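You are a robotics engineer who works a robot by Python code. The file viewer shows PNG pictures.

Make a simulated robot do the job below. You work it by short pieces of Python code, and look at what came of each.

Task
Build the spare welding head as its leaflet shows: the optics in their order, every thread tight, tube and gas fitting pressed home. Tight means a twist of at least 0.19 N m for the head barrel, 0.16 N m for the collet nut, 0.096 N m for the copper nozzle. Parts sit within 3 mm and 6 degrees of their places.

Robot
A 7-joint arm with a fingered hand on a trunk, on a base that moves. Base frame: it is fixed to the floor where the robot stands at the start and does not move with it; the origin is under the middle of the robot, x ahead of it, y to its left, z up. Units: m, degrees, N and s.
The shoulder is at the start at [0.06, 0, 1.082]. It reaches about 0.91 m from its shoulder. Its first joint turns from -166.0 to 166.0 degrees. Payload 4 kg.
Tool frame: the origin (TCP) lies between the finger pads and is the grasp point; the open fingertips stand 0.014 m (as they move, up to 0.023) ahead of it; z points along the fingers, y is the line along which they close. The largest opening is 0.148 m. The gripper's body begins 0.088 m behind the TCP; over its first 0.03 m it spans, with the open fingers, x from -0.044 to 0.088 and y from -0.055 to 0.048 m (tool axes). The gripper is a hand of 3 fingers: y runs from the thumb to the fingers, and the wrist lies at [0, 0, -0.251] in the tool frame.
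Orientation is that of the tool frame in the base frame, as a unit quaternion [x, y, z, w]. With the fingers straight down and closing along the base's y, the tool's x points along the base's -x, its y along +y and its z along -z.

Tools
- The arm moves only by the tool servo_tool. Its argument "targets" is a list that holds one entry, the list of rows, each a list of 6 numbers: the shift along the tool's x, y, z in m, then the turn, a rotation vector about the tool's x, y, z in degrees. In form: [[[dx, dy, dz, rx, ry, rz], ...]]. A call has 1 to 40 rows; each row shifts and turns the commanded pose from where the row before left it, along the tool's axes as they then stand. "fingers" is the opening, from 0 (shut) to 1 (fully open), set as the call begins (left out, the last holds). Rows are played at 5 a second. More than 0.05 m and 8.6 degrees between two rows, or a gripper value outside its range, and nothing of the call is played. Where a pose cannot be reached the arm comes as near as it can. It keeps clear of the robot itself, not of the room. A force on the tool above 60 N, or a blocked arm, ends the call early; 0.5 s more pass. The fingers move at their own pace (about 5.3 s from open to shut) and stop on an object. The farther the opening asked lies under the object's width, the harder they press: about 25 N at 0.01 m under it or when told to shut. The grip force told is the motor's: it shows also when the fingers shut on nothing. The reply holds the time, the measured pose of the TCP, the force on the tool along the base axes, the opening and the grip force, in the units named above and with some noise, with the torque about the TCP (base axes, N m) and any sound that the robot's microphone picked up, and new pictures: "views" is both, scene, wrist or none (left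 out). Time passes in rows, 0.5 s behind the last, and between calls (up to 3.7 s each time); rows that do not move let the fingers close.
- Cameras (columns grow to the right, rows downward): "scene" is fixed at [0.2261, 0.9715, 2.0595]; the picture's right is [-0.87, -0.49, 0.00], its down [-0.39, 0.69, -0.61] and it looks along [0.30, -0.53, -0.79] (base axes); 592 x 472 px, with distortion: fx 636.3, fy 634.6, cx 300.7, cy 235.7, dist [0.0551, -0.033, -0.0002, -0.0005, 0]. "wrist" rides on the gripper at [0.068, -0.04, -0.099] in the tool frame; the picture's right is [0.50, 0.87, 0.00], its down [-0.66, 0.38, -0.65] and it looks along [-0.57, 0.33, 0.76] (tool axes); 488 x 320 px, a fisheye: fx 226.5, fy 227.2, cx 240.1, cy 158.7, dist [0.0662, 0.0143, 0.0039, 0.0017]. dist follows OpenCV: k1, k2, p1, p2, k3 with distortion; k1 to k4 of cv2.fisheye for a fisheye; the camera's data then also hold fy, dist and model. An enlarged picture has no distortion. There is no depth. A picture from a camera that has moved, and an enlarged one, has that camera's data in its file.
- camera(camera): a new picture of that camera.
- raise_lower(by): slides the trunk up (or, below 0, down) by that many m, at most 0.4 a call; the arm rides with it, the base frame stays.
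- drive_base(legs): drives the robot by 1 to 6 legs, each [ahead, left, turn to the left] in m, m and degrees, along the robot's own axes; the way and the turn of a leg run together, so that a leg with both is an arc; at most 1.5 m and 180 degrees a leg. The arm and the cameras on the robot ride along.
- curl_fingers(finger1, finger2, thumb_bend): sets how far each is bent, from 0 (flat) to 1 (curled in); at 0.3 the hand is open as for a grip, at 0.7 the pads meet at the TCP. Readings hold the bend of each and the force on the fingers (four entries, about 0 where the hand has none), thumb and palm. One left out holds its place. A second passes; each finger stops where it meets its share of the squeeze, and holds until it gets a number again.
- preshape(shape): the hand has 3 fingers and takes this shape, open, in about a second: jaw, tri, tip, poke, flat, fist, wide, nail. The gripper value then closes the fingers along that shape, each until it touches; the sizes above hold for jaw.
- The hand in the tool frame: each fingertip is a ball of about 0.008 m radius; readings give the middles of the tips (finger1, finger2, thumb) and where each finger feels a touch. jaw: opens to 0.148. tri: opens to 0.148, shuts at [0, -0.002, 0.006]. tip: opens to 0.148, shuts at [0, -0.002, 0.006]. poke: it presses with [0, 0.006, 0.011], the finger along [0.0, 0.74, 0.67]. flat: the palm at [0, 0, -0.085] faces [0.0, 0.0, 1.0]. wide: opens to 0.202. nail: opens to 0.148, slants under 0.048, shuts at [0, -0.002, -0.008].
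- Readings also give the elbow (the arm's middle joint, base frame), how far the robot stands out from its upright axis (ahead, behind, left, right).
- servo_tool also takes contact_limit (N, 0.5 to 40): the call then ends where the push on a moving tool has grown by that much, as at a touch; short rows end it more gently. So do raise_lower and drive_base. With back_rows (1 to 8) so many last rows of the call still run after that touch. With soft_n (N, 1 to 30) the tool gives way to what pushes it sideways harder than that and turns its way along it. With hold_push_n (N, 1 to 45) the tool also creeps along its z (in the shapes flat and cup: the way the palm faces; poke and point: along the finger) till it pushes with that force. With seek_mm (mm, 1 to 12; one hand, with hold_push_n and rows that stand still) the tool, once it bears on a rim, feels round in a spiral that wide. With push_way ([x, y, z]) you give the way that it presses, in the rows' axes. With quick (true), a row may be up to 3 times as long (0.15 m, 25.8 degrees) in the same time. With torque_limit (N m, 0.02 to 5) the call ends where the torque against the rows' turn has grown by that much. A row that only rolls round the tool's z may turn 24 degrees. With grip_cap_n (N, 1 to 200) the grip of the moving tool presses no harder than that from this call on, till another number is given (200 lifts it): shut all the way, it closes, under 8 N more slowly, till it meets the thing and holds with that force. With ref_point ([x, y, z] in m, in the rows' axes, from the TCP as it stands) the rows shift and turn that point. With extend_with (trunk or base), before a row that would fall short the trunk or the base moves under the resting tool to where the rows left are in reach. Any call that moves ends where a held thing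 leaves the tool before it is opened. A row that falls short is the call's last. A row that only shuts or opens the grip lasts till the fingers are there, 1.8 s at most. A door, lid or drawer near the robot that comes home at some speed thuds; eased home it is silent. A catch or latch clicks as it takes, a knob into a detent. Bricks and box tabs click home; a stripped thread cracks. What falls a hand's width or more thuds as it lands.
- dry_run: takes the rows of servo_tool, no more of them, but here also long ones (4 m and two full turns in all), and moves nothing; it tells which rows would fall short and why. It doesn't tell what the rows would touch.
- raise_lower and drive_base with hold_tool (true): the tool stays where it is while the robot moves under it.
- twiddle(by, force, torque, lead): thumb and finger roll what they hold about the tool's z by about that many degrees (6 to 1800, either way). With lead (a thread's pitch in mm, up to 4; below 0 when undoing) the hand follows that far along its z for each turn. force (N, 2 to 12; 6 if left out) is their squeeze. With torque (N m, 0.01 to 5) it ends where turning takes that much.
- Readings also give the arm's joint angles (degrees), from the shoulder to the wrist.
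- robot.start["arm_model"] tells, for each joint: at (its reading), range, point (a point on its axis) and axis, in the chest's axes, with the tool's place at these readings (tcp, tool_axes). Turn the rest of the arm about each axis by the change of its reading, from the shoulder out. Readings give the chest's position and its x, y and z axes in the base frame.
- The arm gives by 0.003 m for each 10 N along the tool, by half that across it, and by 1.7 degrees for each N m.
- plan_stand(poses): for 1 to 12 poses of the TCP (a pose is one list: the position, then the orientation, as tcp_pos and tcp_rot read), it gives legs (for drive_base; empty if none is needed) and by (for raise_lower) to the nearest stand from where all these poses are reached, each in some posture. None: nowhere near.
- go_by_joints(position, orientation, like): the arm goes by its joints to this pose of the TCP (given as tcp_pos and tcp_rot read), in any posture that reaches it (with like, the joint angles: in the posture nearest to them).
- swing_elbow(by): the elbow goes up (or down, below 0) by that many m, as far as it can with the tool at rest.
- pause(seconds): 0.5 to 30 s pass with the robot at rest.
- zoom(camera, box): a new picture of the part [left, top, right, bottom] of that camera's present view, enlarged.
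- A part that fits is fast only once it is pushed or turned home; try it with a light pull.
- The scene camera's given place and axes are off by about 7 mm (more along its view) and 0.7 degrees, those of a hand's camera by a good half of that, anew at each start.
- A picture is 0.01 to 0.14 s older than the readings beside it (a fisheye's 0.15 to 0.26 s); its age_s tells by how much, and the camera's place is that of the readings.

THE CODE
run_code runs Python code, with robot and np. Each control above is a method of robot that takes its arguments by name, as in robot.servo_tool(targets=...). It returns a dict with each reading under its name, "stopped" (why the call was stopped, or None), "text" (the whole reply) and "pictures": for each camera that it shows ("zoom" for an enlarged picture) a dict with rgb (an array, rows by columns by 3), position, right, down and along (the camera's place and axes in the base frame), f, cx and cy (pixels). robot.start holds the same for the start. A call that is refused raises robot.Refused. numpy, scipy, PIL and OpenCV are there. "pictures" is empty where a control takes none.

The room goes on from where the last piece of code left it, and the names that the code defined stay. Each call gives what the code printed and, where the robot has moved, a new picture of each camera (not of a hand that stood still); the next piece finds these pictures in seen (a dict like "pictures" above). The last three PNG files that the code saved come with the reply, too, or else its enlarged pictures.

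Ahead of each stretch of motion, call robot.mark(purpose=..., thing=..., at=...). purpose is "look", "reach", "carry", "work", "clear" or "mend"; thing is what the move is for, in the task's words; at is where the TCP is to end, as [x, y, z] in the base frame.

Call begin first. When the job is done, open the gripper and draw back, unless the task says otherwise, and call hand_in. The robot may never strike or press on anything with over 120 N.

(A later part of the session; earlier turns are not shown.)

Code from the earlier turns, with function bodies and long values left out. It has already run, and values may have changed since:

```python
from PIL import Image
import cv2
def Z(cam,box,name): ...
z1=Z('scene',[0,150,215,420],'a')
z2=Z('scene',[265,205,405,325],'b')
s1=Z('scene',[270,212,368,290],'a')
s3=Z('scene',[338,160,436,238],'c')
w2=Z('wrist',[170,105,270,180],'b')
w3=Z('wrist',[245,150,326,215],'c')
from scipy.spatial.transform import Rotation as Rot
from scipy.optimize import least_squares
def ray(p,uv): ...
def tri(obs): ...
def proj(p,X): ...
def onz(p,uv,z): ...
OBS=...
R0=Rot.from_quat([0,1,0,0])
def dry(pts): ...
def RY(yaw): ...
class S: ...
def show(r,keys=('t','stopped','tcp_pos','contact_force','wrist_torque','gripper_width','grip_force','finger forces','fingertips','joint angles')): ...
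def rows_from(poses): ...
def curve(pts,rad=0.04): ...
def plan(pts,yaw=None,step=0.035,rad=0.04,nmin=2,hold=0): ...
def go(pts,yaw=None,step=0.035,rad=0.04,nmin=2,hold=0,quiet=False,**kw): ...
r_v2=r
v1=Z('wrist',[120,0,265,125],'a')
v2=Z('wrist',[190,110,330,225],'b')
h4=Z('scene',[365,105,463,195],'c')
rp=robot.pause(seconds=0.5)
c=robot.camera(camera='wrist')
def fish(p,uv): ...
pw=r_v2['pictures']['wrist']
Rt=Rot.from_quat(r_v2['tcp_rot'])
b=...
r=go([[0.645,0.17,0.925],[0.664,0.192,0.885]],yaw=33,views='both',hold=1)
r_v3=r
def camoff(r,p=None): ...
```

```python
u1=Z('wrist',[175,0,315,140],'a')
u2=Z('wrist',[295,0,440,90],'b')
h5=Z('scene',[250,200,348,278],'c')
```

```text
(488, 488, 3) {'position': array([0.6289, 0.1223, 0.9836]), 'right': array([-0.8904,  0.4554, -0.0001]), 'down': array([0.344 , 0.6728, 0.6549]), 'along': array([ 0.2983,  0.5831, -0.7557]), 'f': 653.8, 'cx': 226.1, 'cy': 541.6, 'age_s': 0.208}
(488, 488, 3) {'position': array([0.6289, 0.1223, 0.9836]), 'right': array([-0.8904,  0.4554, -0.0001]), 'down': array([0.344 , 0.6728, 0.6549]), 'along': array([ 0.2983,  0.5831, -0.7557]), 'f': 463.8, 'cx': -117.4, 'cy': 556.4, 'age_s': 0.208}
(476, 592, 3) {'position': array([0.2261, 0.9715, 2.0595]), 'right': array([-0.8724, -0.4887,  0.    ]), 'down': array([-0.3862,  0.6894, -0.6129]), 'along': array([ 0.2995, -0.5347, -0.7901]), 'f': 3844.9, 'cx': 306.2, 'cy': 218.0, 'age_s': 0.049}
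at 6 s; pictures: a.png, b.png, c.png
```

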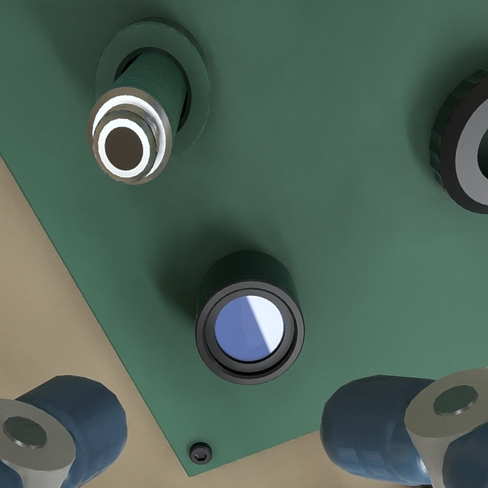

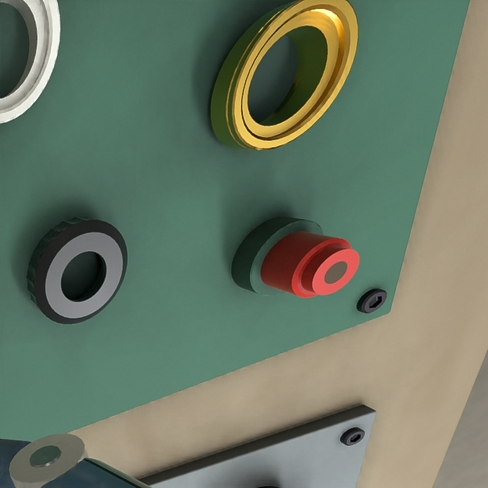

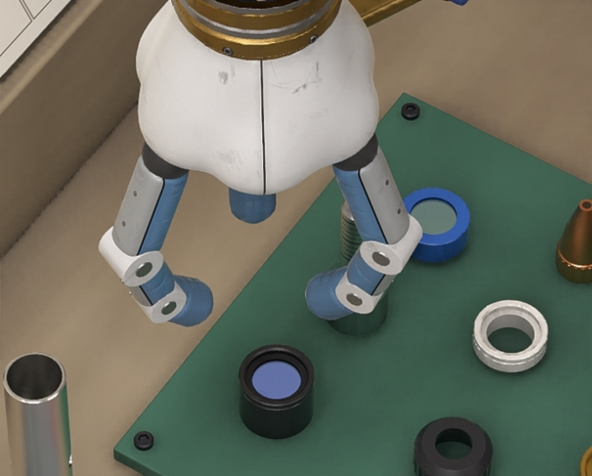

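```python
u3=Z('wrist',[165,70,315,220],'a')
u4=Z('wrist',[207,42,288,123],'b')
```

```text
(488, 488, 3) {'position': array([0.6289, 0.1223, 0.9836]), 'right': array([-0.8904,  0.4554, -0.0001]), 'down': array([0.344 , 0.6728, 0.6549]), 'along': array([ 0.2983,  0.5831, -0.7557]), 'f': 685.6, 'cx': 244.0, 'cy': 290.5, 'age_s': 0.208}
(488, 488, 3) {'position': array([0.6289, 0.1223, 0.9836]), 'right': array([-0.8904,  0.4554, -0.0001]), 'down': array([0.344 , 0.6728, 0.6549]), 'along': array([ 0.2983,  0.5831, -0.7557]), 'f': 1216.1, 'cx': 199.9, 'cy': 680.2, 'age_s': 0.208}
at 6 s; pictures: a.png, b.png
```

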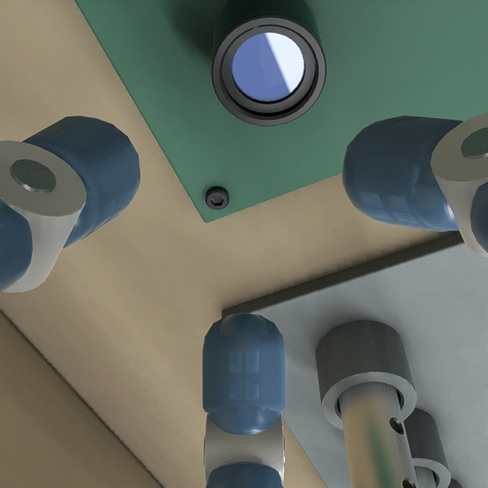

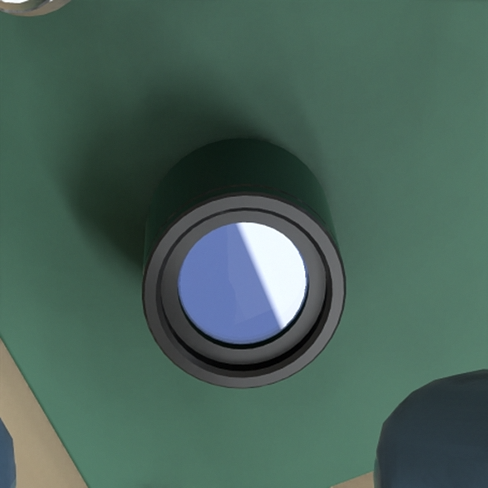

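```python
OBS['D'].append((u1,(201,454))); OBS['C'].append((u2,(373,301)))
OBS['lens'].append((u4,(244.3,290))); OBS['tube'].append((u1,(123.5,148))); OBS['nut'].append((u2,(84,276))); OBS['fit'].append((u2,(336,272.5))); OBS['gold'].append((u2,(298,70)))
OBS['G1']=[(z2,None)]; OBS.pop('G1')
Rc0=np.array([robot.start['pictures']['wrist'][k] for k in ('right','down','along')]).T
MR=R0.inv()*Rot.from_matrix(Rc0); MT=np.array([0.0683,-0.0395,-0.0988])
VIEWS={1:robot.start,2:r_v2,3:r_v3}
def vid(p):
    if p['position'][2]>2: return 0
    return min(VIEWS,key=lambda k:np.linalg.norm(VIEWS[k]['pictures']['wrist']['position']-p['position']))
def camR(p): return Rot.from_matrix(np.array([p['right'],p['down'],p['along']]).T)
def toolpose(v,mode):
    r=VIEWS[v];p=r['pictures']['wrist'];R=camR(p)*MR.inv()
    return (np.array(r['tcp_pos']) if mode=='A' else p['position']-R.apply(MT)),R
def withpose(p,pos,R):
    q=dict(p);M=R.as_matrix();q.update(position=pos,right=M[:,0],down=M[:,1],along=M[:,2]);return q
# pins: (picture, view, finger angle, side, which, uv)
pw3=r_v3['pictures']['wrist']
PINS=[(h4,2,30,1,0,(353,361)),(h4,2,30,1,1,(321,400)),(h4,2,150,-1,0,(149,315.5)),(h4,2,150,-1,1,(162,363.5)),
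(h5,3,30,1,0,(380,258)),(h5,3,30,1,1,(354,299.5)),(h5,3,150,-1,0,(144,268.5)),(h5,3,150,-1,1,(169,308.5)),
(u3,3,-90,1,1,(33,174)),(u1,3,30,-1,1,(456,399)),(pw3,3,30,-1,0,fish(pw3,(366,144.5))),(pw3,3,-90,1,0,fish(pw3,(107,145.5)))]
def BA(mode,sig=0.0005,verbose=True):
    keys=list(OBS);vs=sorted(VIEWS)
    x0=np.r_[np.zeros(12),np.zeros(3*len(vs)),[0.056,-0.034,0.0105,0.040,-0.005,0.0095],np.concatenate([tri(OBS[k])[0] for k in keys])]
    def tp(x,v):
        P,R=toolpose(v,mode);i=12+3*vs.index(v);return P+x[i:i+3],R
    def cam(x,p):
        v=vid(p)
        if v==0: return withpose(p,p['position']+x[0:3],Rot.from_rotvec(x[3:6])*camR(p))
        P,R=tp(x,v);return withpose(p,P+R.apply(MT+x[6:9]),R*MR*Rot.from_rotvec(x[9:12]))
    o=12+3*len(vs)
    def f(x):
        res=[x[0:3]/0.008,x[3:6]/0.012,x[6:9]/0.004,x[9:12]/0.007,x[12:o]/sig]
        for i,k in enumerate(keys):
            for p,uv in OBS[k]: res.append((proj(cam(x,p),x[o+6+3*i:o+9+3*i])-uv)/0.8)
        for p,v,a,s,w,uv in PINS:
            rr,zz,ww=x[o+3*w:o+3*w+3];a=np.radians(a);P,R=tp(x,v)
            X=P+R.apply([rr*np.cos(a)-s*ww*np.sin(a),rr*np.sin(a)+s*ww*np.cos(a),zz])
            res.append((proj(cam(x,p),X)-uv)/(1.0 if vid(p)==0 else 3.0))
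        return np.concatenate(res)
    s=least_squares(f,x0,x_scale=0.001,loss='soft_l1',f_scale=2);x=s.x
    L={k:x[o+6+3*i:o+9+3*i] for i,k in enumerate(keys)}
    print(mode,'cost',s.cost,'scene',x[:3],np.degrees(x[3:6]),'mount',x[6:9],np.degrees(x[9:12]),'\n views',x[12:o]*1000,'pins',x[o:o+6])
    if verbose:
        for k in L: print('  ',k,L[k],[round(float(np.linalg.norm(proj(cam(x,p),L[k])-uv)),1) for p,uv in OBS[k]])
    return x,L,(lambda p:cam(x,p))
xa,La,ca=BA('A'); xb,Lb,cb=BA('B')
```

```text
A cost 54.76646549329157 scene [-0.0044 -0.0082 -0.005 ] [-0.2248  0.2921 -0.0016] mount [-0.0006 -0.0025 -0.0013] [-0.4646  0.5233  0.2701] 
 views [ 0.2066 -0.2518  0.2622 -0.7953  0.6085 -0.2151  0.4856 -0.255  -0.0247] pins [ 0.055  -0.0435  0.0082  0.0433 -0.008   0.0055]
   A [0.6841 0.0303 0.7914] [0.1, 0.5, 0.4]
   B [0.4727 0.0427 0.7897] [0.5, 0.5]
   C [0.4842 0.2449 0.7905] [0.1, 0.2, 0.1]
   D [0.6959 0.2325 0.7919] [0.2, 0.5, 0.3, 0.3]
   P1 [ 0.5065 -0.1504  0.7896] [0.5, 0.5, 0.6]
   P2 [ 0.5142 -0.0179  0.7905] [0.2, 0.3, 0.1]
   neck [ 0.5562 -0.0876  0.8762] [0.9, 1.0, 1.3]
   lens [0.6583 0.1917 0.8126] [1.8, 1.8, 0.9, 0.7]
   blue [0.6449 0.0844 0.8033] [0.3, 0.4]
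   white [0.5914 0.1182 0.8006] [0.5, 0.5, 0.3]
   gold [0.522  0.1593 0.8031] [1.6, 0.4, 0.6]
   nut [0.5842 0.1819 0.8052] [0.7, 0.4, 0.6, 0.5]
   tube [0.6543 0.1335 0.8677] [1.0, 0.5, 1.0, 0.1]
   noz [0.585  0.0667 0.8296] [1.2, 0.8, 0.5]
   barrel [0.5211 0.0967 0.87  ] [0.8, 0.7, 0.1]
   fit [0.5203 0.2097 0.8232] [0.7, 1.1, 0.6]
   P4 [ 0.5997 -0.1559  0.7885] [0.5, 0.4]
   port [ 0.5532 -0.1451  0.8299] [0.1, 0.1]
B cost 57.695730919490586 scene [-0.0015 -0.0088 -0.0069] [-0.2795  0.3502 -0.1414] mount [-0.0006 -0.0022 -0.0015] [-0.4365  0.4851  0.3761] 
 views [-0.425  -0.3806  0.1681  0.5067  1.4033  0.07   -0.055  -0.4742 -0.2156] pins [ 0.055  -0.044   0.0083  0.0433 -0.0086  0.0057]
   A [0.6824 0.0293 0.7925] [0.1, 0.5, 0.3]
   B [0.4716 0.0421 0.7911] [0.6, 0.6]
   C [0.4836 0.2439 0.7917] [0.2, 0.4, 0.2]
   D [0.6948 0.2311 0.7929] [0.2, 0.6, 0.2, 0.3]
   P1 [ 0.5048 -0.1505  0.7914] [0.5, 0.3, 0.5]
   P2 [ 0.5128 -0.0185  0.7919] [0.2, 0.1, 0.1]
   neck [ 0.5547 -0.088   0.8774] [1.1, 1.2, 1.5]
   lens [0.6572 0.1905 0.8136] [1.8, 1.9, 1.0, 0.6]
   blue [0.6435 0.0834 0.8045] [0.4, 0.5]
   white [0.5902 0.1172 0.8018] [0.5, 0.4, 0.5]
   gold [0.5211 0.1584 0.8042] [1.4, 0.3, 0.6]
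   nut [0.5832 0.1808 0.8063] [0.7, 0.5, 0.5, 0.5]
   tube [0.6532 0.1324 0.8685] [1.0, 0.6, 0.9, 0.2]
   noz [0.5837 0.0658 0.8306] [1.1, 0.9, 0.4]
   barrel [0.5201 0.0959 0.871 ] [0.8, 0.9, 0.1]
   fit [0.5196 0.2087 0.8243] [0.7, 0.9, 0.6]
   P4 [ 0.5974 -0.156   0.7905] [0.6, 0.5]
   port [ 0.5512 -0.1452  0.8316] [0.3, 0.2]
at 6 s; pictures: none, as the robot has not moved
```

```python
CAM=ca;L=La
def circ(c,r,n=72):
    a=np.linspace(0,2*np.pi,n,endpoint=False);return np.array(c)+np.c_[r*np.cos(a),r*np.sin(a),0*a]
def overlay(p,circles=(),balls=(),name='a',crop=None,k=2,q=None):
    q=q or CAM(p);im=p['rgb'];x0,y0=0,0
    if crop: x0,y0,x1,y1=crop;im=im[y0:y1,x0:x1]
    im=cv2.resize(im,None,fx=k,fy=k,interpolation=cv2.INTER_CUBIC)
    T=lambda uv:tuple(int(round(v)) for v in ((uv[0]-x0+0.5)*k-0.5,(uv[1]-y0+0.5)*k-0.5))
    for c,r in circles:
        for uv in proj(q,circ(c,r)): cv2.circle(im,T(uv),1,(255,0,255),-1)
    for c,r in balls:
        d=np.array(c)-q['position'];d/=np.linalg.norm(d);e1=np.cross(d,[0,0,1]);e1/=np.linalg.norm(e1);e2=np.cross(d,e1)
        for a in np.linspace(0,6.283,48): cv2.circle(im,T(proj(q,c+r*(e1*np.cos(a)+e2*np.sin(a)))),1,(255,255,0),-1)
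    Image.fromarray(im).save(name+'.png')
def tips(r): return np.array(r['tcp_pos'])+Rot.from_quat(r['tcp_rot']).apply(r['fingertips'])
zm=0.7895
cs=[(L['lens'],0.0145),([*L['lens'][:2],zm],0.0145)]
overlay(u3,cs,[(t,0.008) for t in tips(r_v3)],'a')
overlay(h5,cs,[(t,0.008) for t in tips(r_v3)],'b')
overlay(u4,cs,[],'c')
```

```text
at 6 s; pictures: a.png, b.png, c.png
```

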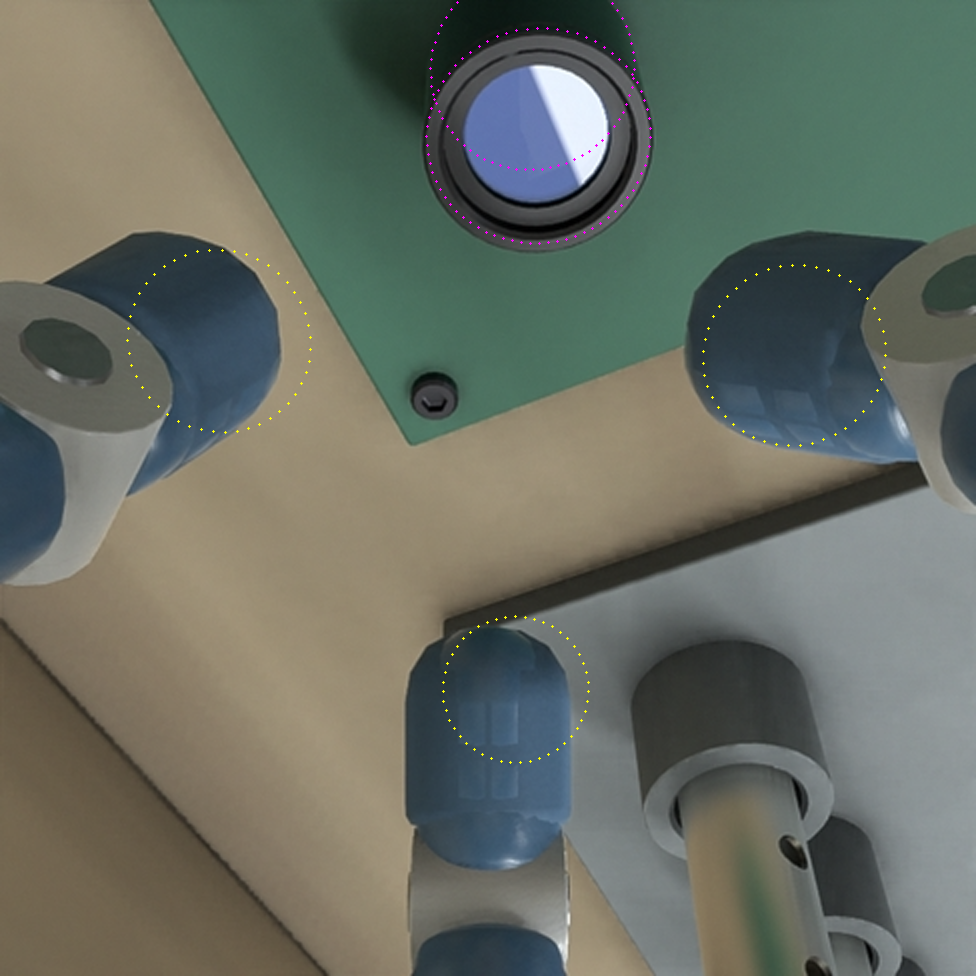

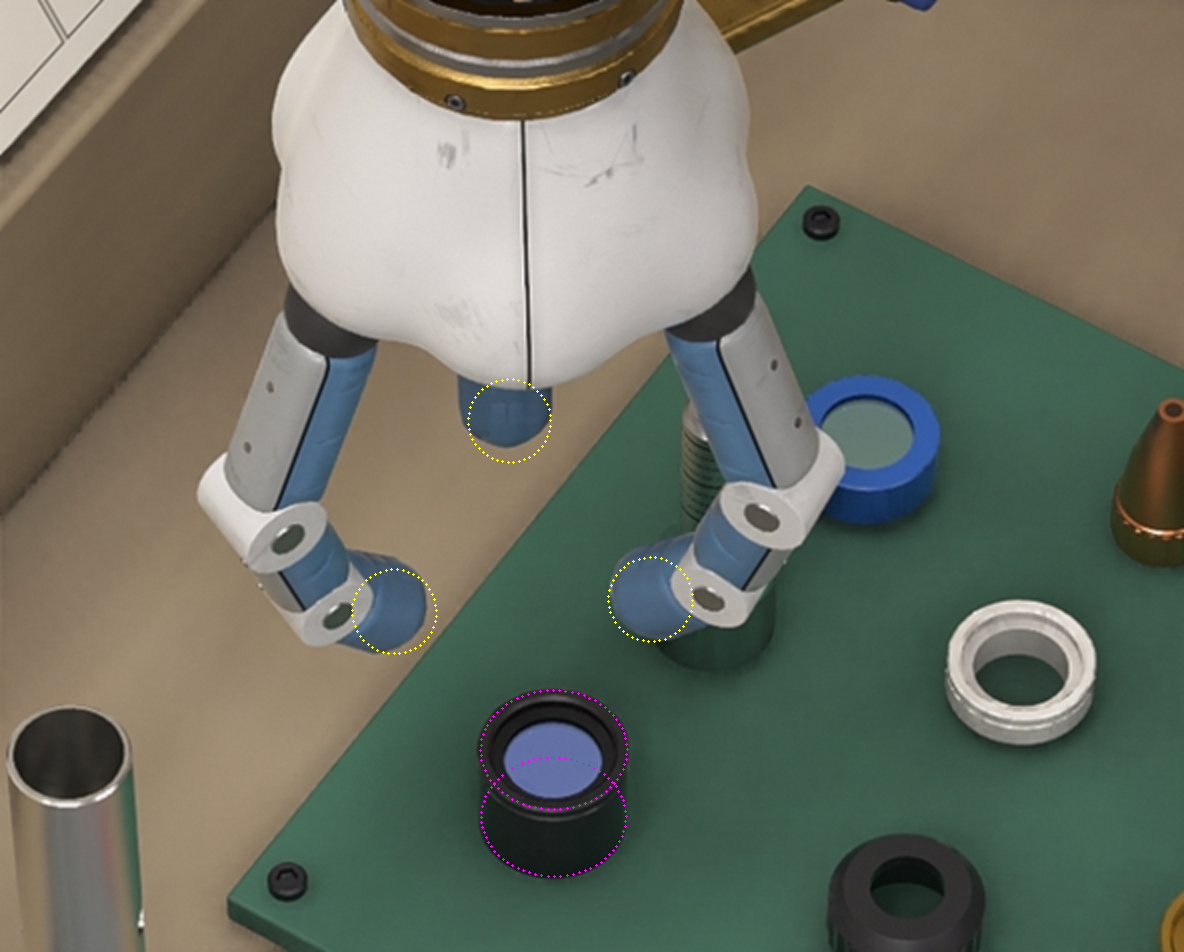

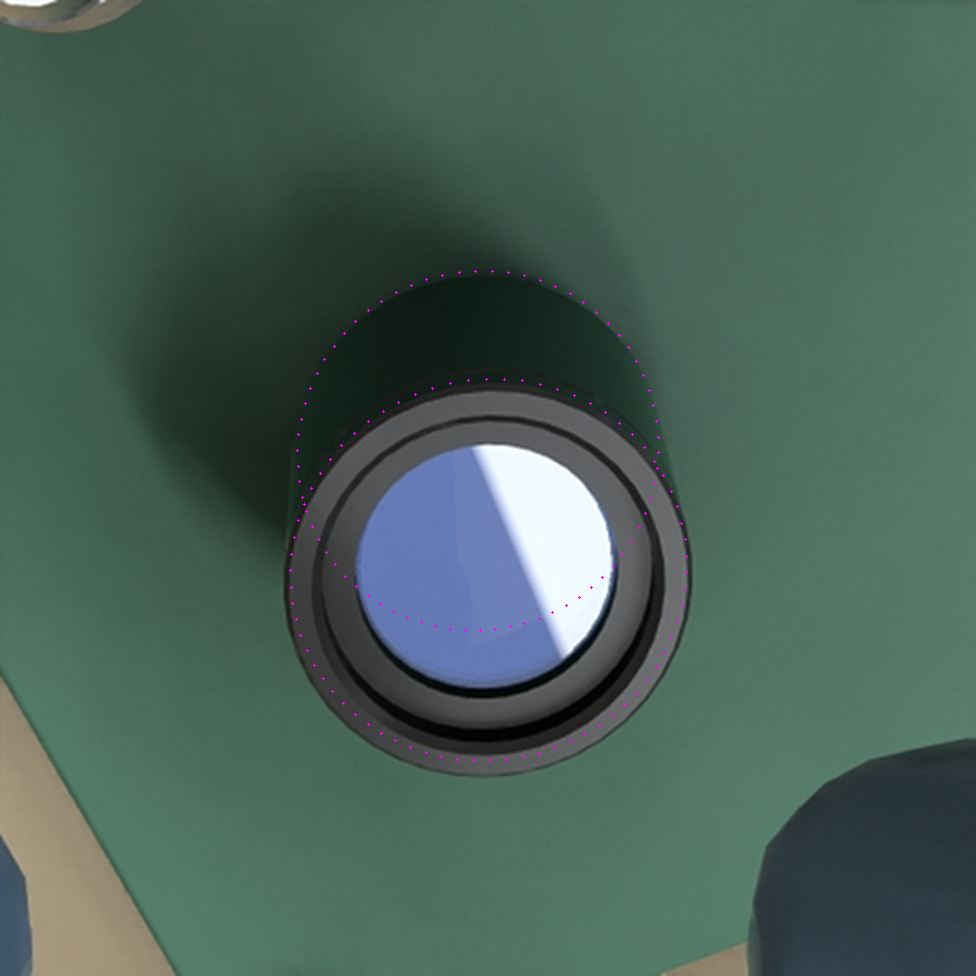

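```python
def BA(mode,sig=0.002,sigr=0.002,verbose=True):
    keys=list(OBS);vs=sorted(VIEWS)
    x0=np.r_[np.zeros(12),np.zeros(6*len(vs)),[0.056,-0.034,0.0105,0.040,-0.005,0.0095],np.concatenate([tri(OBS[k])[0] for k in keys])]
    def tp(x,v):
        P,R=toolpose(v,mode);i=12+6*vs.index(v);return P+x[i:i+3],Rot.from_rotvec(x[i+3:i+6])*R
    def cam(x,p):
        v=vid(p)
        if v==0: return withpose(p,p['position']+x[0:3],Rot.from_rotvec(x[3:6])*camR(p))
        P,R=tp(x,v);return withpose(p,P+R.apply(MT+x[6:9]),R*MR*Rot.from_rotvec(x[9:12]))
    o=12+6*len(vs)
    def pins(x):
        res=[]
        for p,v,a,s,w,uv in PINS:
            rr,zz,ww=x[o+3*w:o+3*w+3];a=np.radians(a);P,R=tp(x,v)
            X=P+R.apply([rr*np.cos(a)-s*ww*np.sin(a),rr*np.sin(a)+s*ww*np.cos(a),zz])
            res.append((proj(cam(x,p),X)-uv)/(1.0 if vid(p)==0 or p['f']<300 else 2.0))
        P,R=tp(x,3)
        for rr,zz,u in ((0.029,0.006,244.3),(0.042,-0.008,244.3)):
            res.append((proj(cam(x,u3),P+R.apply([-0.866*rr,0.5*rr,zz]))[:1]-u)/1.0)
        return res
    def f(x):
        res=[x[0:3]/0.008,x[3:6]/0.012,x[6:9]/0.004,x[9:12]/0.007,(x[12:o].reshape(-1,6)/([sig]*3+[sigr]*3)).ravel()]
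        for i,k in enumerate(keys):
            for p,uv in OBS[k]: res.append((proj(cam(x,p),x[o+6+3*i:o+9+3*i])-uv)/0.8)
        return np.concatenate(res+pins(x))
    s=least_squares(f,x0,x_scale=0.001,loss='soft_l1',f_scale=2);x=s.x
    L={k:x[o+6+3*i:o+9+3*i] for i,k in enumerate(keys)}
    print(mode,'cost',s.cost,'scene',x[:3],np.degrees(x[3:6]),'mount',x[6:9],np.degrees(x[9:12]),'\n views',x[12:o].reshape(-1,6)*1000,'pins',x[o:o+6]); print(np.round(np.concatenate(pins(x)),1))
    if verbose:
        for k in L: print('  ',k,L[k],[round(float(np.linalg.norm(proj(cam(x,p),L[k])-uv)),1) for p,uv in OBS[k]])
    return x,L,(lambda p:cam(x,p)),(lambda v:tp(x,v))
xa,La,ca,ta=BA('A'); xb,Lb,cb,tb=BA('B',verbose=False)
CAM=ca;L=La
P,R=ta(3);tp3=P+R.apply(r_v3['fingertips'])
zm=np.mean([L[k][2] for k in 'ABCD'])-0.0015
cs=[(L['lens'],0.0147),([*L['lens'][:2],zm],0.0147)]
overlay(u3,cs,[(t,0.008) for t in tp3],'a')
overlay(h5,cs,[(t,0.008) for t in tp3],'b')
```

```text
A cost 84.4570376873742 scene [ 0.0003 -0.0029 -0.0046] [-0.3404  0.4401 -0.1554] mount [ 0.     -0.0004 -0.0013] [-0.2556  0.2157  0.2697] 
 views [[-0.9621  0.3398  0.937   1.0717 -2.3292  0.8117]
 [-0.6879  0.6295  0.2804 -0.215   0.8882  0.5961]
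 [ 1.7354 -0.7949 -0.9401 -0.1128  0.9996 -0.6578]] pins [ 0.0559 -0.044   0.0097  0.044  -0.0079  0.0065]
[ -0.9  -0.2   0.7   0.3  -0.5  -0.5   0.7   0.7   0.6   0.2  -0.7  -0.5   0.1   0.8  -0.5  -0.8 -10.3 -13.1  -4.7   2.1   3.4  -0.    6.7   0.5  -0.1   0.4]
   A [0.684  0.0301 0.7904] [0.3, 0.3, 0.3]
   B [0.4722 0.0429 0.7889] [0.5, 0.5]
   C [0.4845 0.2455 0.7888] [0.4, 0.2, 0.3]
   D [0.6964 0.2325 0.79  ] [0.2, 0.2, 0.1, 0.2]
   P1 [ 0.5056 -0.1505  0.7893] [0.6, 0.5, 0.4]
   P2 [ 0.5136 -0.0178  0.7899] [0.1, 0.2, 0.2]
   neck [ 0.5556 -0.0873  0.876 ] [1.0, 0.8, 1.1]
   lens [0.6585 0.1918 0.811 ] [2.0, 1.4, 1.0, 0.6]
   blue [0.6448 0.0844 0.8023] [0.2, 0.2]
   white [0.5913 0.1184 0.7995] [0.5, 0.4, 0.5]
   gold [0.522  0.1597 0.8018] [1.4, 0.3, 0.5]
   nut [0.5842 0.1821 0.8039] [0.6, 0.5, 0.4, 0.5]
   tube [0.6543 0.1337 0.8666] [0.6, 0.5, 0.8, 0.1]
   noz [0.5848 0.0669 0.8287] [1.1, 0.8, 0.3]
   barrel [0.5208 0.0972 0.8692] [0.4, 0.5, 0.2]
   fit [0.5205 0.2102 0.8218] [1.0, 1.2, 0.6]
   P4 [ 0.5988 -0.1563  0.7887] [0.4, 0.4]
   port [ 0.5524 -0.1451  0.8298] [0.1, 0.1]
B cost 85.12387574281695 scene [ 0.0006 -0.0044 -0.0064] [-0.3752  0.441  -0.1978] mount [-0.     -0.0003 -0.0017] [-0.2497  0.1871  0.2844] 
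 views [[-1.9315 -0.273   1.1524  1.0447 -2.2635  0.8299]
 [ 0.7227  1.4221  0.4354 -0.1581  0.8113  0.4735]
 [ 1.0215 -0.8209 -1.2231 -0.1304  1.0186 -0.7127]] pins [ 0.0559 -0.0445  0.0097  0.044  -0.0085  0.0066]
[ -0.9  -0.2   0.7   0.3  -0.5  -0.5   0.7   0.7   0.7   0.1  -0.7  -0.6   0.2   0.8  -0.5  -0.8 -10.5 -13.   -4.7   2.1   3.4  -0.1   6.5   0.6  -0.1   0.4]
at 6 s; pictures: a.png, b.png
```

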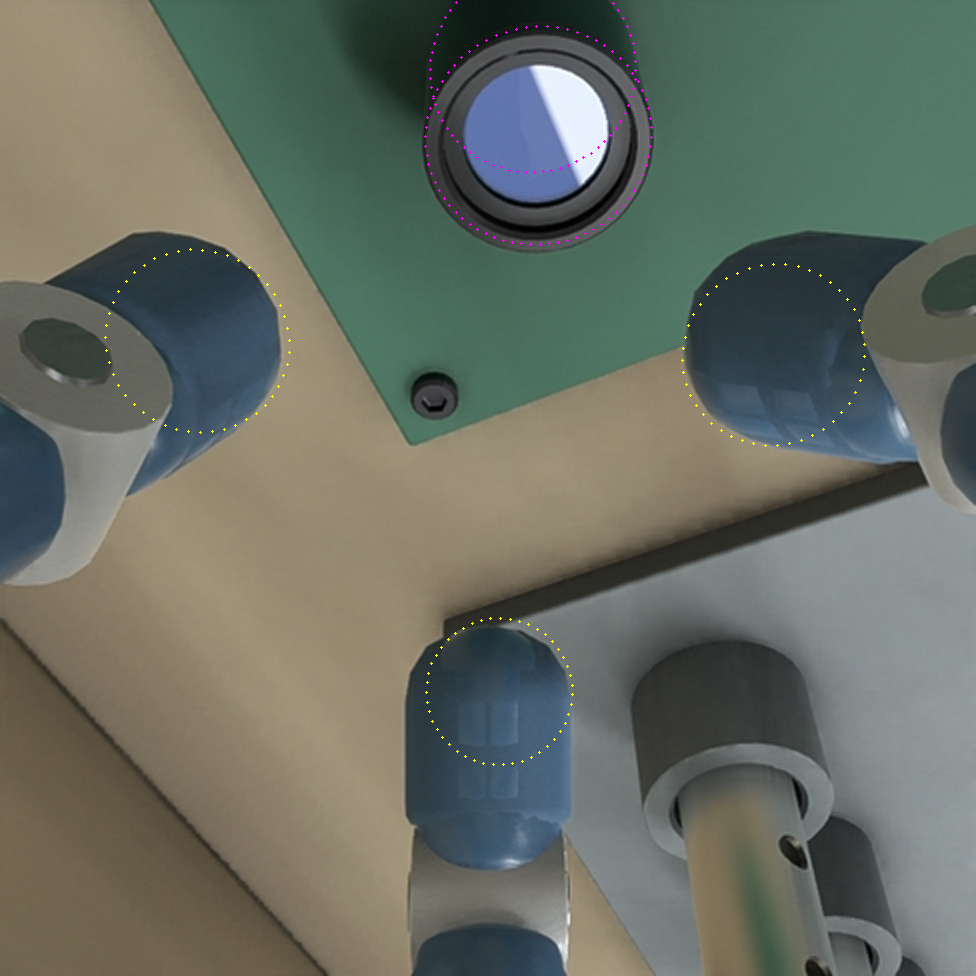

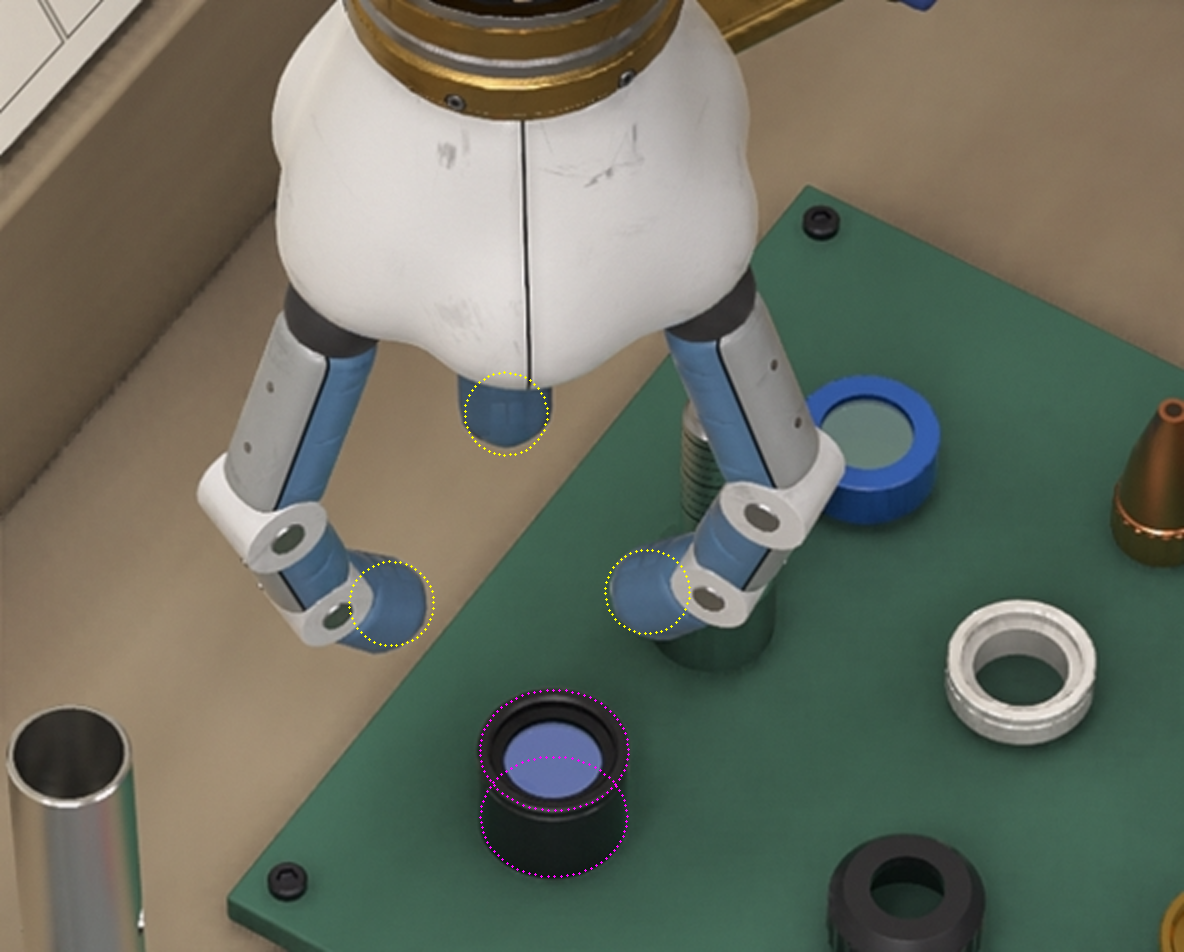

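```python
from scipy.ndimage import map_coordinates, gaussian_filter
def edges(p,q,c,r,w=4,sign=0,arcs=None,n=120):
    im=gaussian_filter(np.sqrt(p['rgb'].astype(float))*16,(0.7,0.7,0))
    a=np.linspace(0,360,n,endpoint=False)
    v=q['position']-np.array(c);a0=np.degrees(np.arctan2(v[1],v[0]))   # 0 = side toward the camera
    if arcs: a=np.array([x for x in a if any((x-lo)%360<=(hi-lo) for lo,hi in arcs)])
    d=np.c_[np.cos(np.radians(a+a0)),np.sin(np.radians(a+a0)),0*a]
    U=proj(q,np.array(c)+r*d);T=proj(q,np.array(c)+r*(d+0.01*np.c_[-d[:,1],d[:,0],0*a]))-U
    N=np.c_[T[:,1],-T[:,0]];N/=np.linalg.norm(N,axis=1)[:,None];N*=np.sign(((U-proj(q,c))*N).sum(1))[:,None]
    s=np.arange(-w,w+0.01,0.25);out=[]
    for u,nn in zip(U,N):
        P=u+s[:,None]*nn
        if P.min()<1 or P[:,0].max()>im.shape[1]-2 or P[:,1].max()>im.shape[0]-2: continue
        pr=np.stack([map_coordinates(im[...,k],[P[:,1],P[:,0]],order=1) for k in range(3)],1)
        g=gaussian_filter(np.gradient(pr,axis=0),(2,0));m=np.linalg.norm(g,axis=1) if sign==0 else sign*g.sum(1)
        i=int(np.argmax(m))
        if 0<i<len(s)-1 and m[i]>0.8: out.append(P[i])
    return np.array(out)
def radres(q,pts,c,r):
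    D=q['right']*((pts[:,:1]-q['cx'])/q['f'])+q['down']*((pts[:,1:]-q['cy'])/q['f'])+q['along']
    t=(c[2]-q['position'][2])/D[:,2];X=q['position']+D*t[:,None]
    return (np.hypot(X[:,0]-c[0],X[:,1]-c[1])-r)*q['f']/t
def fit1(p,c,r,q=None,w=(5,3,2),sign=0,arcs=None,fixr=False):
    q=q or CAM(p);c=np.array(c,float)
    for ww in w:
        pts=edges(p,q,c,r,ww,sign,arcs)
        s=least_squares(lambda x:np.r_[radres(q,pts,[x[0],x[1],c[2]],x[2]),(x[2]-r)*(1e6 if fixr else 0)],[c[0],c[1],r],x_scale=0.001,loss='cauchy',f_scale=0.5)
        c[:2]=s.x[:2];r=s.x[2]
    return c,r,pts,np.median(np.abs(s.fun))
def sheet(items,name='a',size=300,cols=4):
    tiles=[]
    for p,q,c,r,pts,lab in items:
        U=proj(q,circ(c,r,40));m=(U.max(0)+U.min(0))/2;h=max((U.max(0)-U.min(0)).max()*0.75,18);k=size/(2*h)
        M=np.array([[k,0,size/2-k*m[0]],[0,k,size/2-k*m[1]]]);t=cv2.warpAffine(p['rgb'],M,(size,size),flags=cv2.INTER_CUBIC)
        for u in U: cv2.circle(t,tuple(int(round(x)) for x in M@[*u,1]),1,(255,0,255),-1)
        cv2.putText(t,lab,(3,14),0,0.45,(255,255,0),1);tiles.append(t)
    while len(tiles)%cols: tiles.append(0*tiles[0])
    Image.fromarray(np.vstack([np.hstack(tiles[i:i+cols]) for i in range(0,len(tiles),cols)])).save(name+'.png')
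OBS['glass']=[(s1,(156,307)),(w3,(215.5,364)),(v2,(297,356)),(u4,(242.5,288))]
L['glass']=L['lens']-[0,0,0.004]
RAD={'glass':0.0095,'neck':0.0205,'blue':0.0148,'white':0.0148,'gold':0.0148,'nut':0.0072,'tube':0.0035,'noz':0.0028,'barrel':0.0095,'fit':0.0025,'port':0.012}
items=[];FIT={}
for k,rr in RAD.items():
    for j,(p,uv) in enumerate(OBS[k]):
        q=CAM(p);c0=onz(q,uv,L[k][2])
        arcs=[(75,285)] if k in('neck','blue','white','gold') else None
        try:
            c,rf,pts,e=fit1(p,c0,rr,w=(4,2.5,2) if rr>0.005 else (2,1.5),arcs=arcs)
        except Exception as ex: print(k,j,ex);continue
        FIT[k,j]=(c,rf);print(k,vid(p),c,round(rf*1000,2),len(pts),round(e,2));items.append((p,q,c,rf,pts,f'{k} {vid(p)}'))
sheet(items[:20],'a',240,5);sheet(items[20:],'b',240,5)
```

```text
glass 0 [0.659  0.1916 0.807 ] 9.37 120 0.29
glass 1 [0.6599 0.1932 0.807 ] 9.47 100 0.08
glass 2 [0.6595 0.1932 0.807 ] 9.48 103 0.06
glass 3 [0.6591 0.1926 0.807 ] 9.52 119 0.26
neck 0 [ 0.5555 -0.0871  0.876 ] 21.18 64 0.07
neck 1 [ 0.5576 -0.0864  0.876 ] 20.34 43 0.34
neck 2 [ 0.5563 -0.0864  0.876 ] 20.45 28 0.05
blue 0 [0.645  0.0843 0.8023] 14.96 71 0.02
blue 1 [0.6461 0.0852 0.8023] 14.95 71 0.04
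white 0 [0.5913 0.1185 0.7995] 15.12 71 0.0
white 1 [0.5919 0.1187 0.7995] 15.07 71 0.01
white 2 [0.5917 0.1188 0.7995] 15.08 71 0.01
gold 0 [0.5227 0.1598 0.8018] 14.76 71 0.01
gold 1 [0.5224 0.1598 0.8018] 14.43 43 0.42
gold 3 [0.5213 0.1617 0.8018] 12.62 41 0.28
nut 0 [0.5841 0.1821 0.8039] 7.38 120 0.02
nut 1 [0.5847 0.1826 0.8039] 7.22 120 0.0
nut 2 [0.5845 0.1825 0.8039] 7.21 120 0.01
nut 3 [0.5847 0.182  0.8039] 7.35 120 0.01
tube 0 [0.6542 0.1338 0.8666] 2.91 120 0.06
tube 1 [0.6551 0.134  0.8666] 2.81 120 0.08
tube 2 [0.6547 0.1341 0.8666] 2.79 120 0.07
tube 3 too many indices for array: array is 1-dimensional, but 2 were indexed
noz 0 [0.5846 0.0673 0.8287] 3.15 106 0.11
noz 1 [0.585  0.0668 0.8287] 3.18 97 0.13
noz 2 [0.5845 0.0665 0.8287] 2.51 102 0.28
barrel 0 [0.5196 0.0972 0.8692] 9.3 101 0.39
barrel 1 [0.5222 0.0981 0.8692] 9.35 86 0.34
barrel 2 [0.5215 0.0986 0.8692] 9.24 91 0.33
fit 0 [0.5203 0.2101 0.8218] 2.86 120 0.03
fit 1 [0.5207 0.2108 0.8218] 2.85 120 0.01
fit 3 [0.5209 0.2099 0.8218] 2.92 120 0.07
port 1 [ 0.553  -0.1454  0.8298] 10.88 115 0.24
port 2 [ 0.5527 -0.1451  0.8298] 10.82 114 0.19
at 6 s; pictures: a.png, b.png
```

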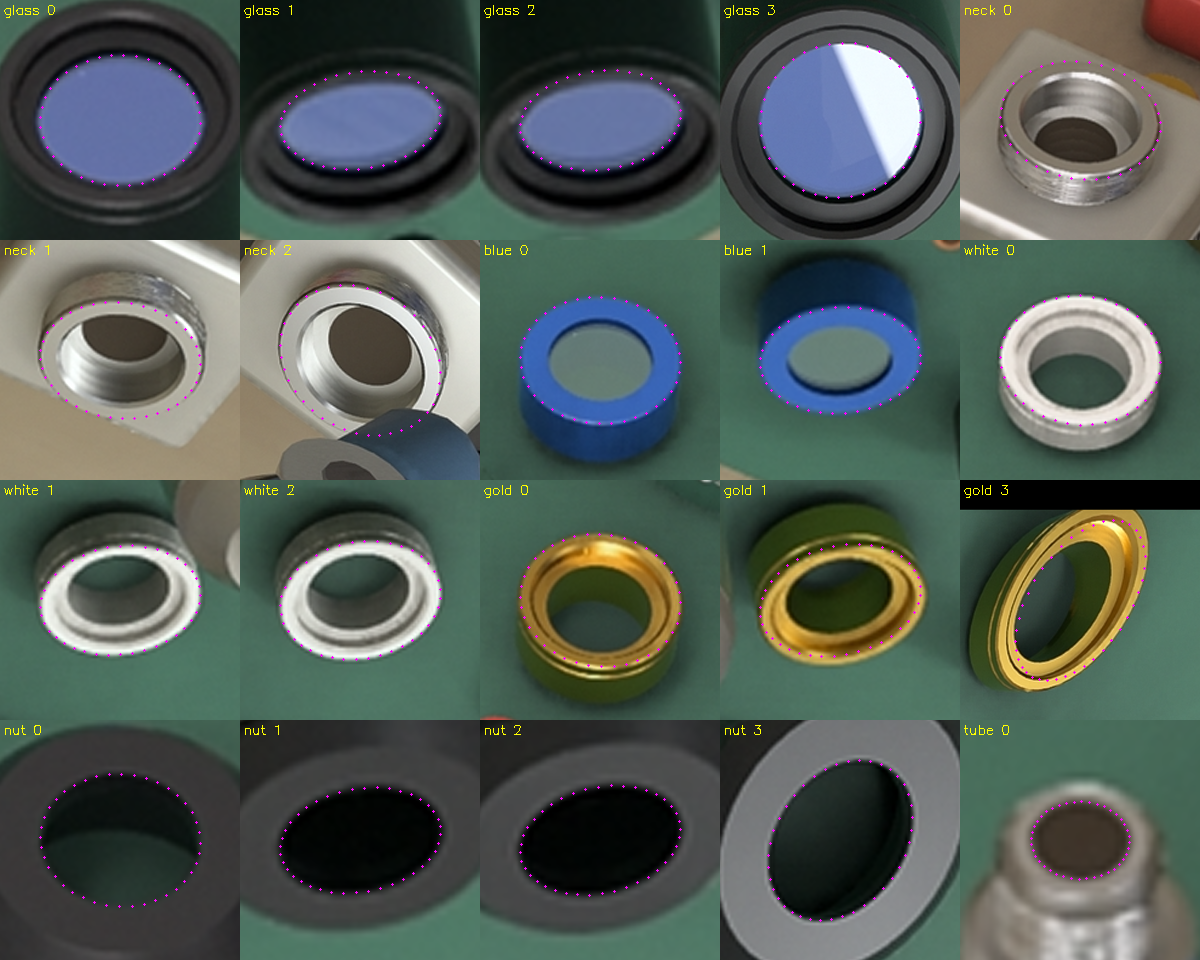

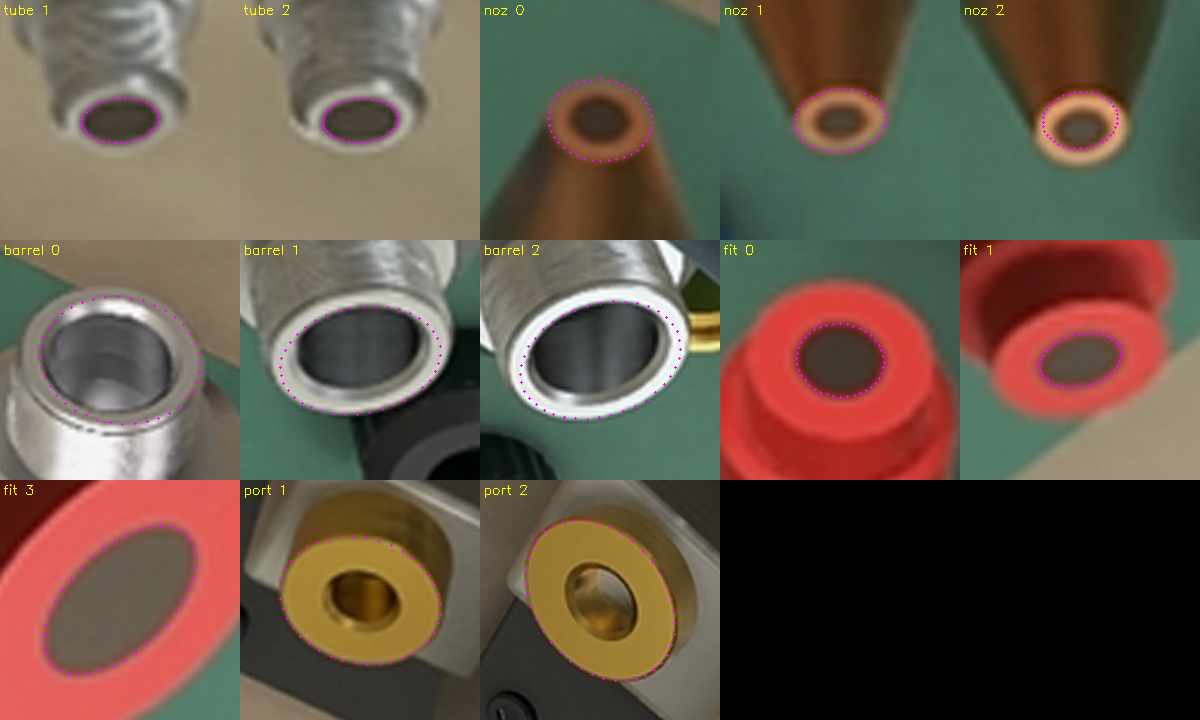

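```python
def sideview(p,c,zr,rr=0.025,k=8000,q=None,off=0.0,lab=''):
    # picture resampled on the upright plane through the axis (shifted toward the camera by off)
    q=q or CAM(p);v=q['position'][:2]-np.array(c[:2]);v/=np.linalg.norm(v);e=np.array([-v[1],v[0]])
    xs=np.arange(-rr,rr,1/k);zs=np.arange(zr[1],zr[0],-1/k);X,Zz=np.meshgrid(xs,zs)
    P=np.dstack([c[0]+off*v[0]+X*e[0],c[1]+off*v[1]+X*e[1],Zz]);U=proj(q,P).astype(np.float32)
    im=cv2.remap(p['rgb'],U[...,0],U[...,1],cv2.INTER_CUBIC);im=(255*(im/255.)**0.7).astype(np.uint8)
    for z in range(int(np.ceil(zr[0]*1000)),int(zr[1]*1000)+1):
        y=int((zr[1]-z/1000)*k);x=len(xs)//2
        cv2.line(im,(x-(8 if z%5==0 else 2),y),(x+(8 if z%5==0 else 2),y),(255,0,255),1)
        if z%5==0: cv2.putText(im,str(z),(2,y+4),0,0.4,(255,255,0),1)
    cv2.putText(im,lab,(60,14),0,0.5,(255,255,0),1)
    return im
PC={'lens':[0.659,0.1925],'gold':[0.5227,0.1598],'white':[0.5915,0.1186],'blue':[0.6453,0.0846],'nut':[0.5843,0.1822],'tube':[0.6545,0.1339],'noz':[0.5847,0.067],'barrel':[0.521,0.0974],'fit':[0.5206,0.2101],'neck':[0.556,-0.087],'port':[0.5527,-0.1451]}
Image.fromarray(np.hstack([sideview(s1,PC[k],(0.78,0.82),0.018,off=0.015,lab=k) for k in('lens','gold','white','blue','nut')])).save('a.png')
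Image.fromarray(np.hstack([sideview(w3,PC[k],(0.78,0.82),0.018,off=0.015,lab=k) for k in('lens','gold','white','blue','nut')])).save('b.png')
Image.fromarray(np.hstack([sideview(p,PC['neck'],(0.845,0.89),0.018,off=o) for p,o in((s3,-0.0153),(w2,-0.0153),(v1,-0.0153),(s3,0.021),(w2,0.021))])).save('c.png')
```

```text
at 6 s; pictures: a.png, b.png, c.png
```

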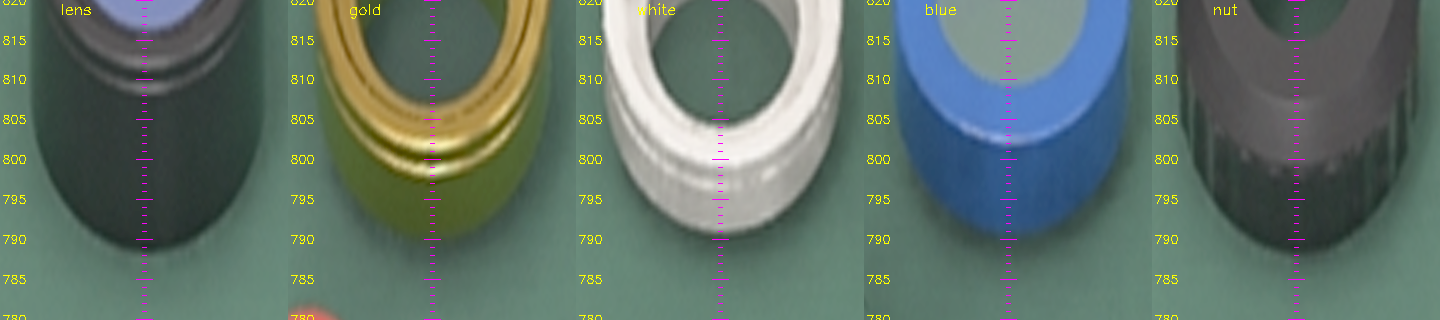

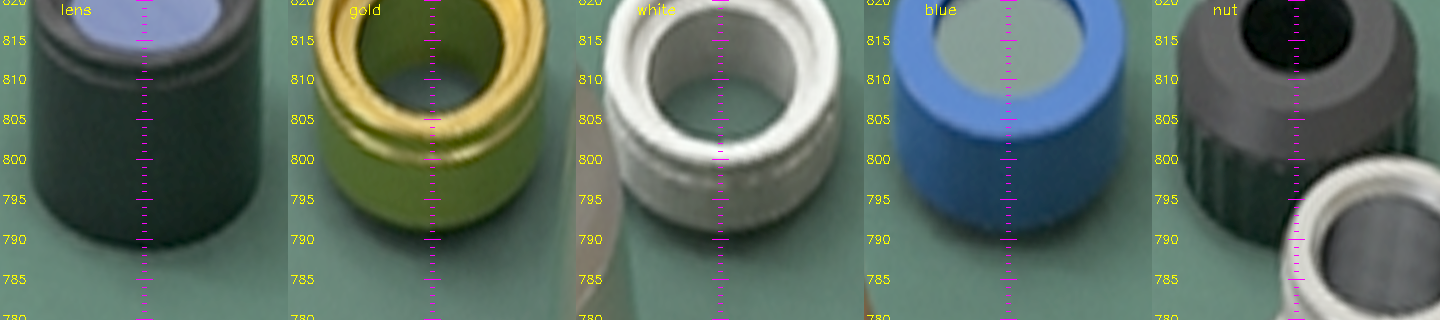

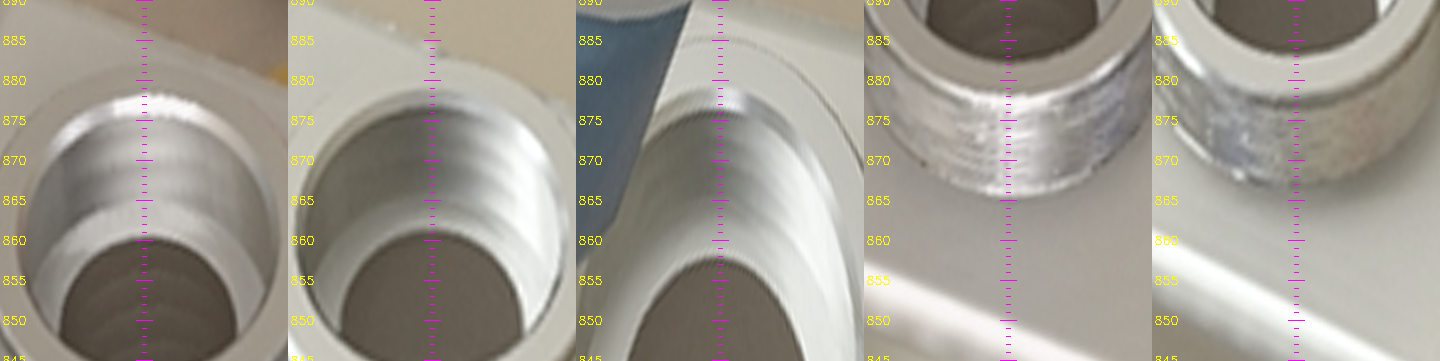

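```python
XM=xa.copy()
def wcam(p):
    # wrist picture's camera in an upright frame with its origin at the TCP (base axes)
    R=camR(p)*MR.inv();return withpose(p,R.apply(MT+XM[6:9]),R*MR*Rot.from_rotvec(XM[9:12]))
def scam(p): return withpose(p,p['position']+XM[0:3],Rot.from_rotvec(XM[3:6])*camR(p))
ps0=scam(robot.start['pictures']['scene'])
def zs(X,name=None,hw=49):
    u=proj(ps0,X);p=robot.zoom(camera='scene',box=[int(u[0]-hw),int(u[1]-hw*0.8),int(u[0]+hw),int(u[1]+hw*0.8)])['pictures']['zoom']
    if name: Image.fromarray(p['rgb']).save(name+'.png')
    return p
def zw(box,name=None):
    p=robot.zoom(camera='wrist',box=box)['pictures']['zoom']
    if name: Image.fromarray(p['rgb']).save(name+'.png')
    return p
r=go([S.p+[-0.0079,-0.0005,-0.035],S.p+[-0.0079,-0.0005,-0.0705]],fingers=0.265,step=0.022,hold=1,views='wrist'); r_v4=r
pw=zw([185,95,295,205]);ps=zs([0.659,0.1925,0.82])
overlay(pw,[([0,0,-0.0015],0.015)],[(Rot.from_quat(r['tcp_rot']).apply(t),0.008) for t in r['fingertips']],'a',q=wcam(pw))
overlay(ps,[],[(np.array([0.659,0.1925,0.813])+Rot.from_quat(r['tcp_rot']).apply(t),0.008) for t in r['fingertips']],'b',q=scam(ps))
print(camoff(r))
```

```text
{'t': 7.8, 'stopped': None, 'tcp_pos': [0.655, 0.1925, 0.8142], 'contact_force': [0.0, 0.5, -0.3], 'wrist_torque': [0.02, 0.01, -0.01], 'gripper_width': 0.0379, 'grip_force': 0.0, 'finger forces': [0.1, 0.1, 0.1, 0.0, 0.0, 0.1], 'fingertips': [[0.024, 0.0128, 0.0057], [-0.0237, 0.0129, 0.006], [0.0003, -0.0273, 0.0059]], 'joint angles': [-30.5, 69.5, -30.7, 51.8, 31.7, 65.4, -118.6]}
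  yaw,tilt [32.9924  0.     -0.    ]  cmd [0.6561 0.1915 0.8145]
[ 0.0691 -0.0412 -0.0997]
at 8 s; pictures: scene, wrist, a.png, b.png
```

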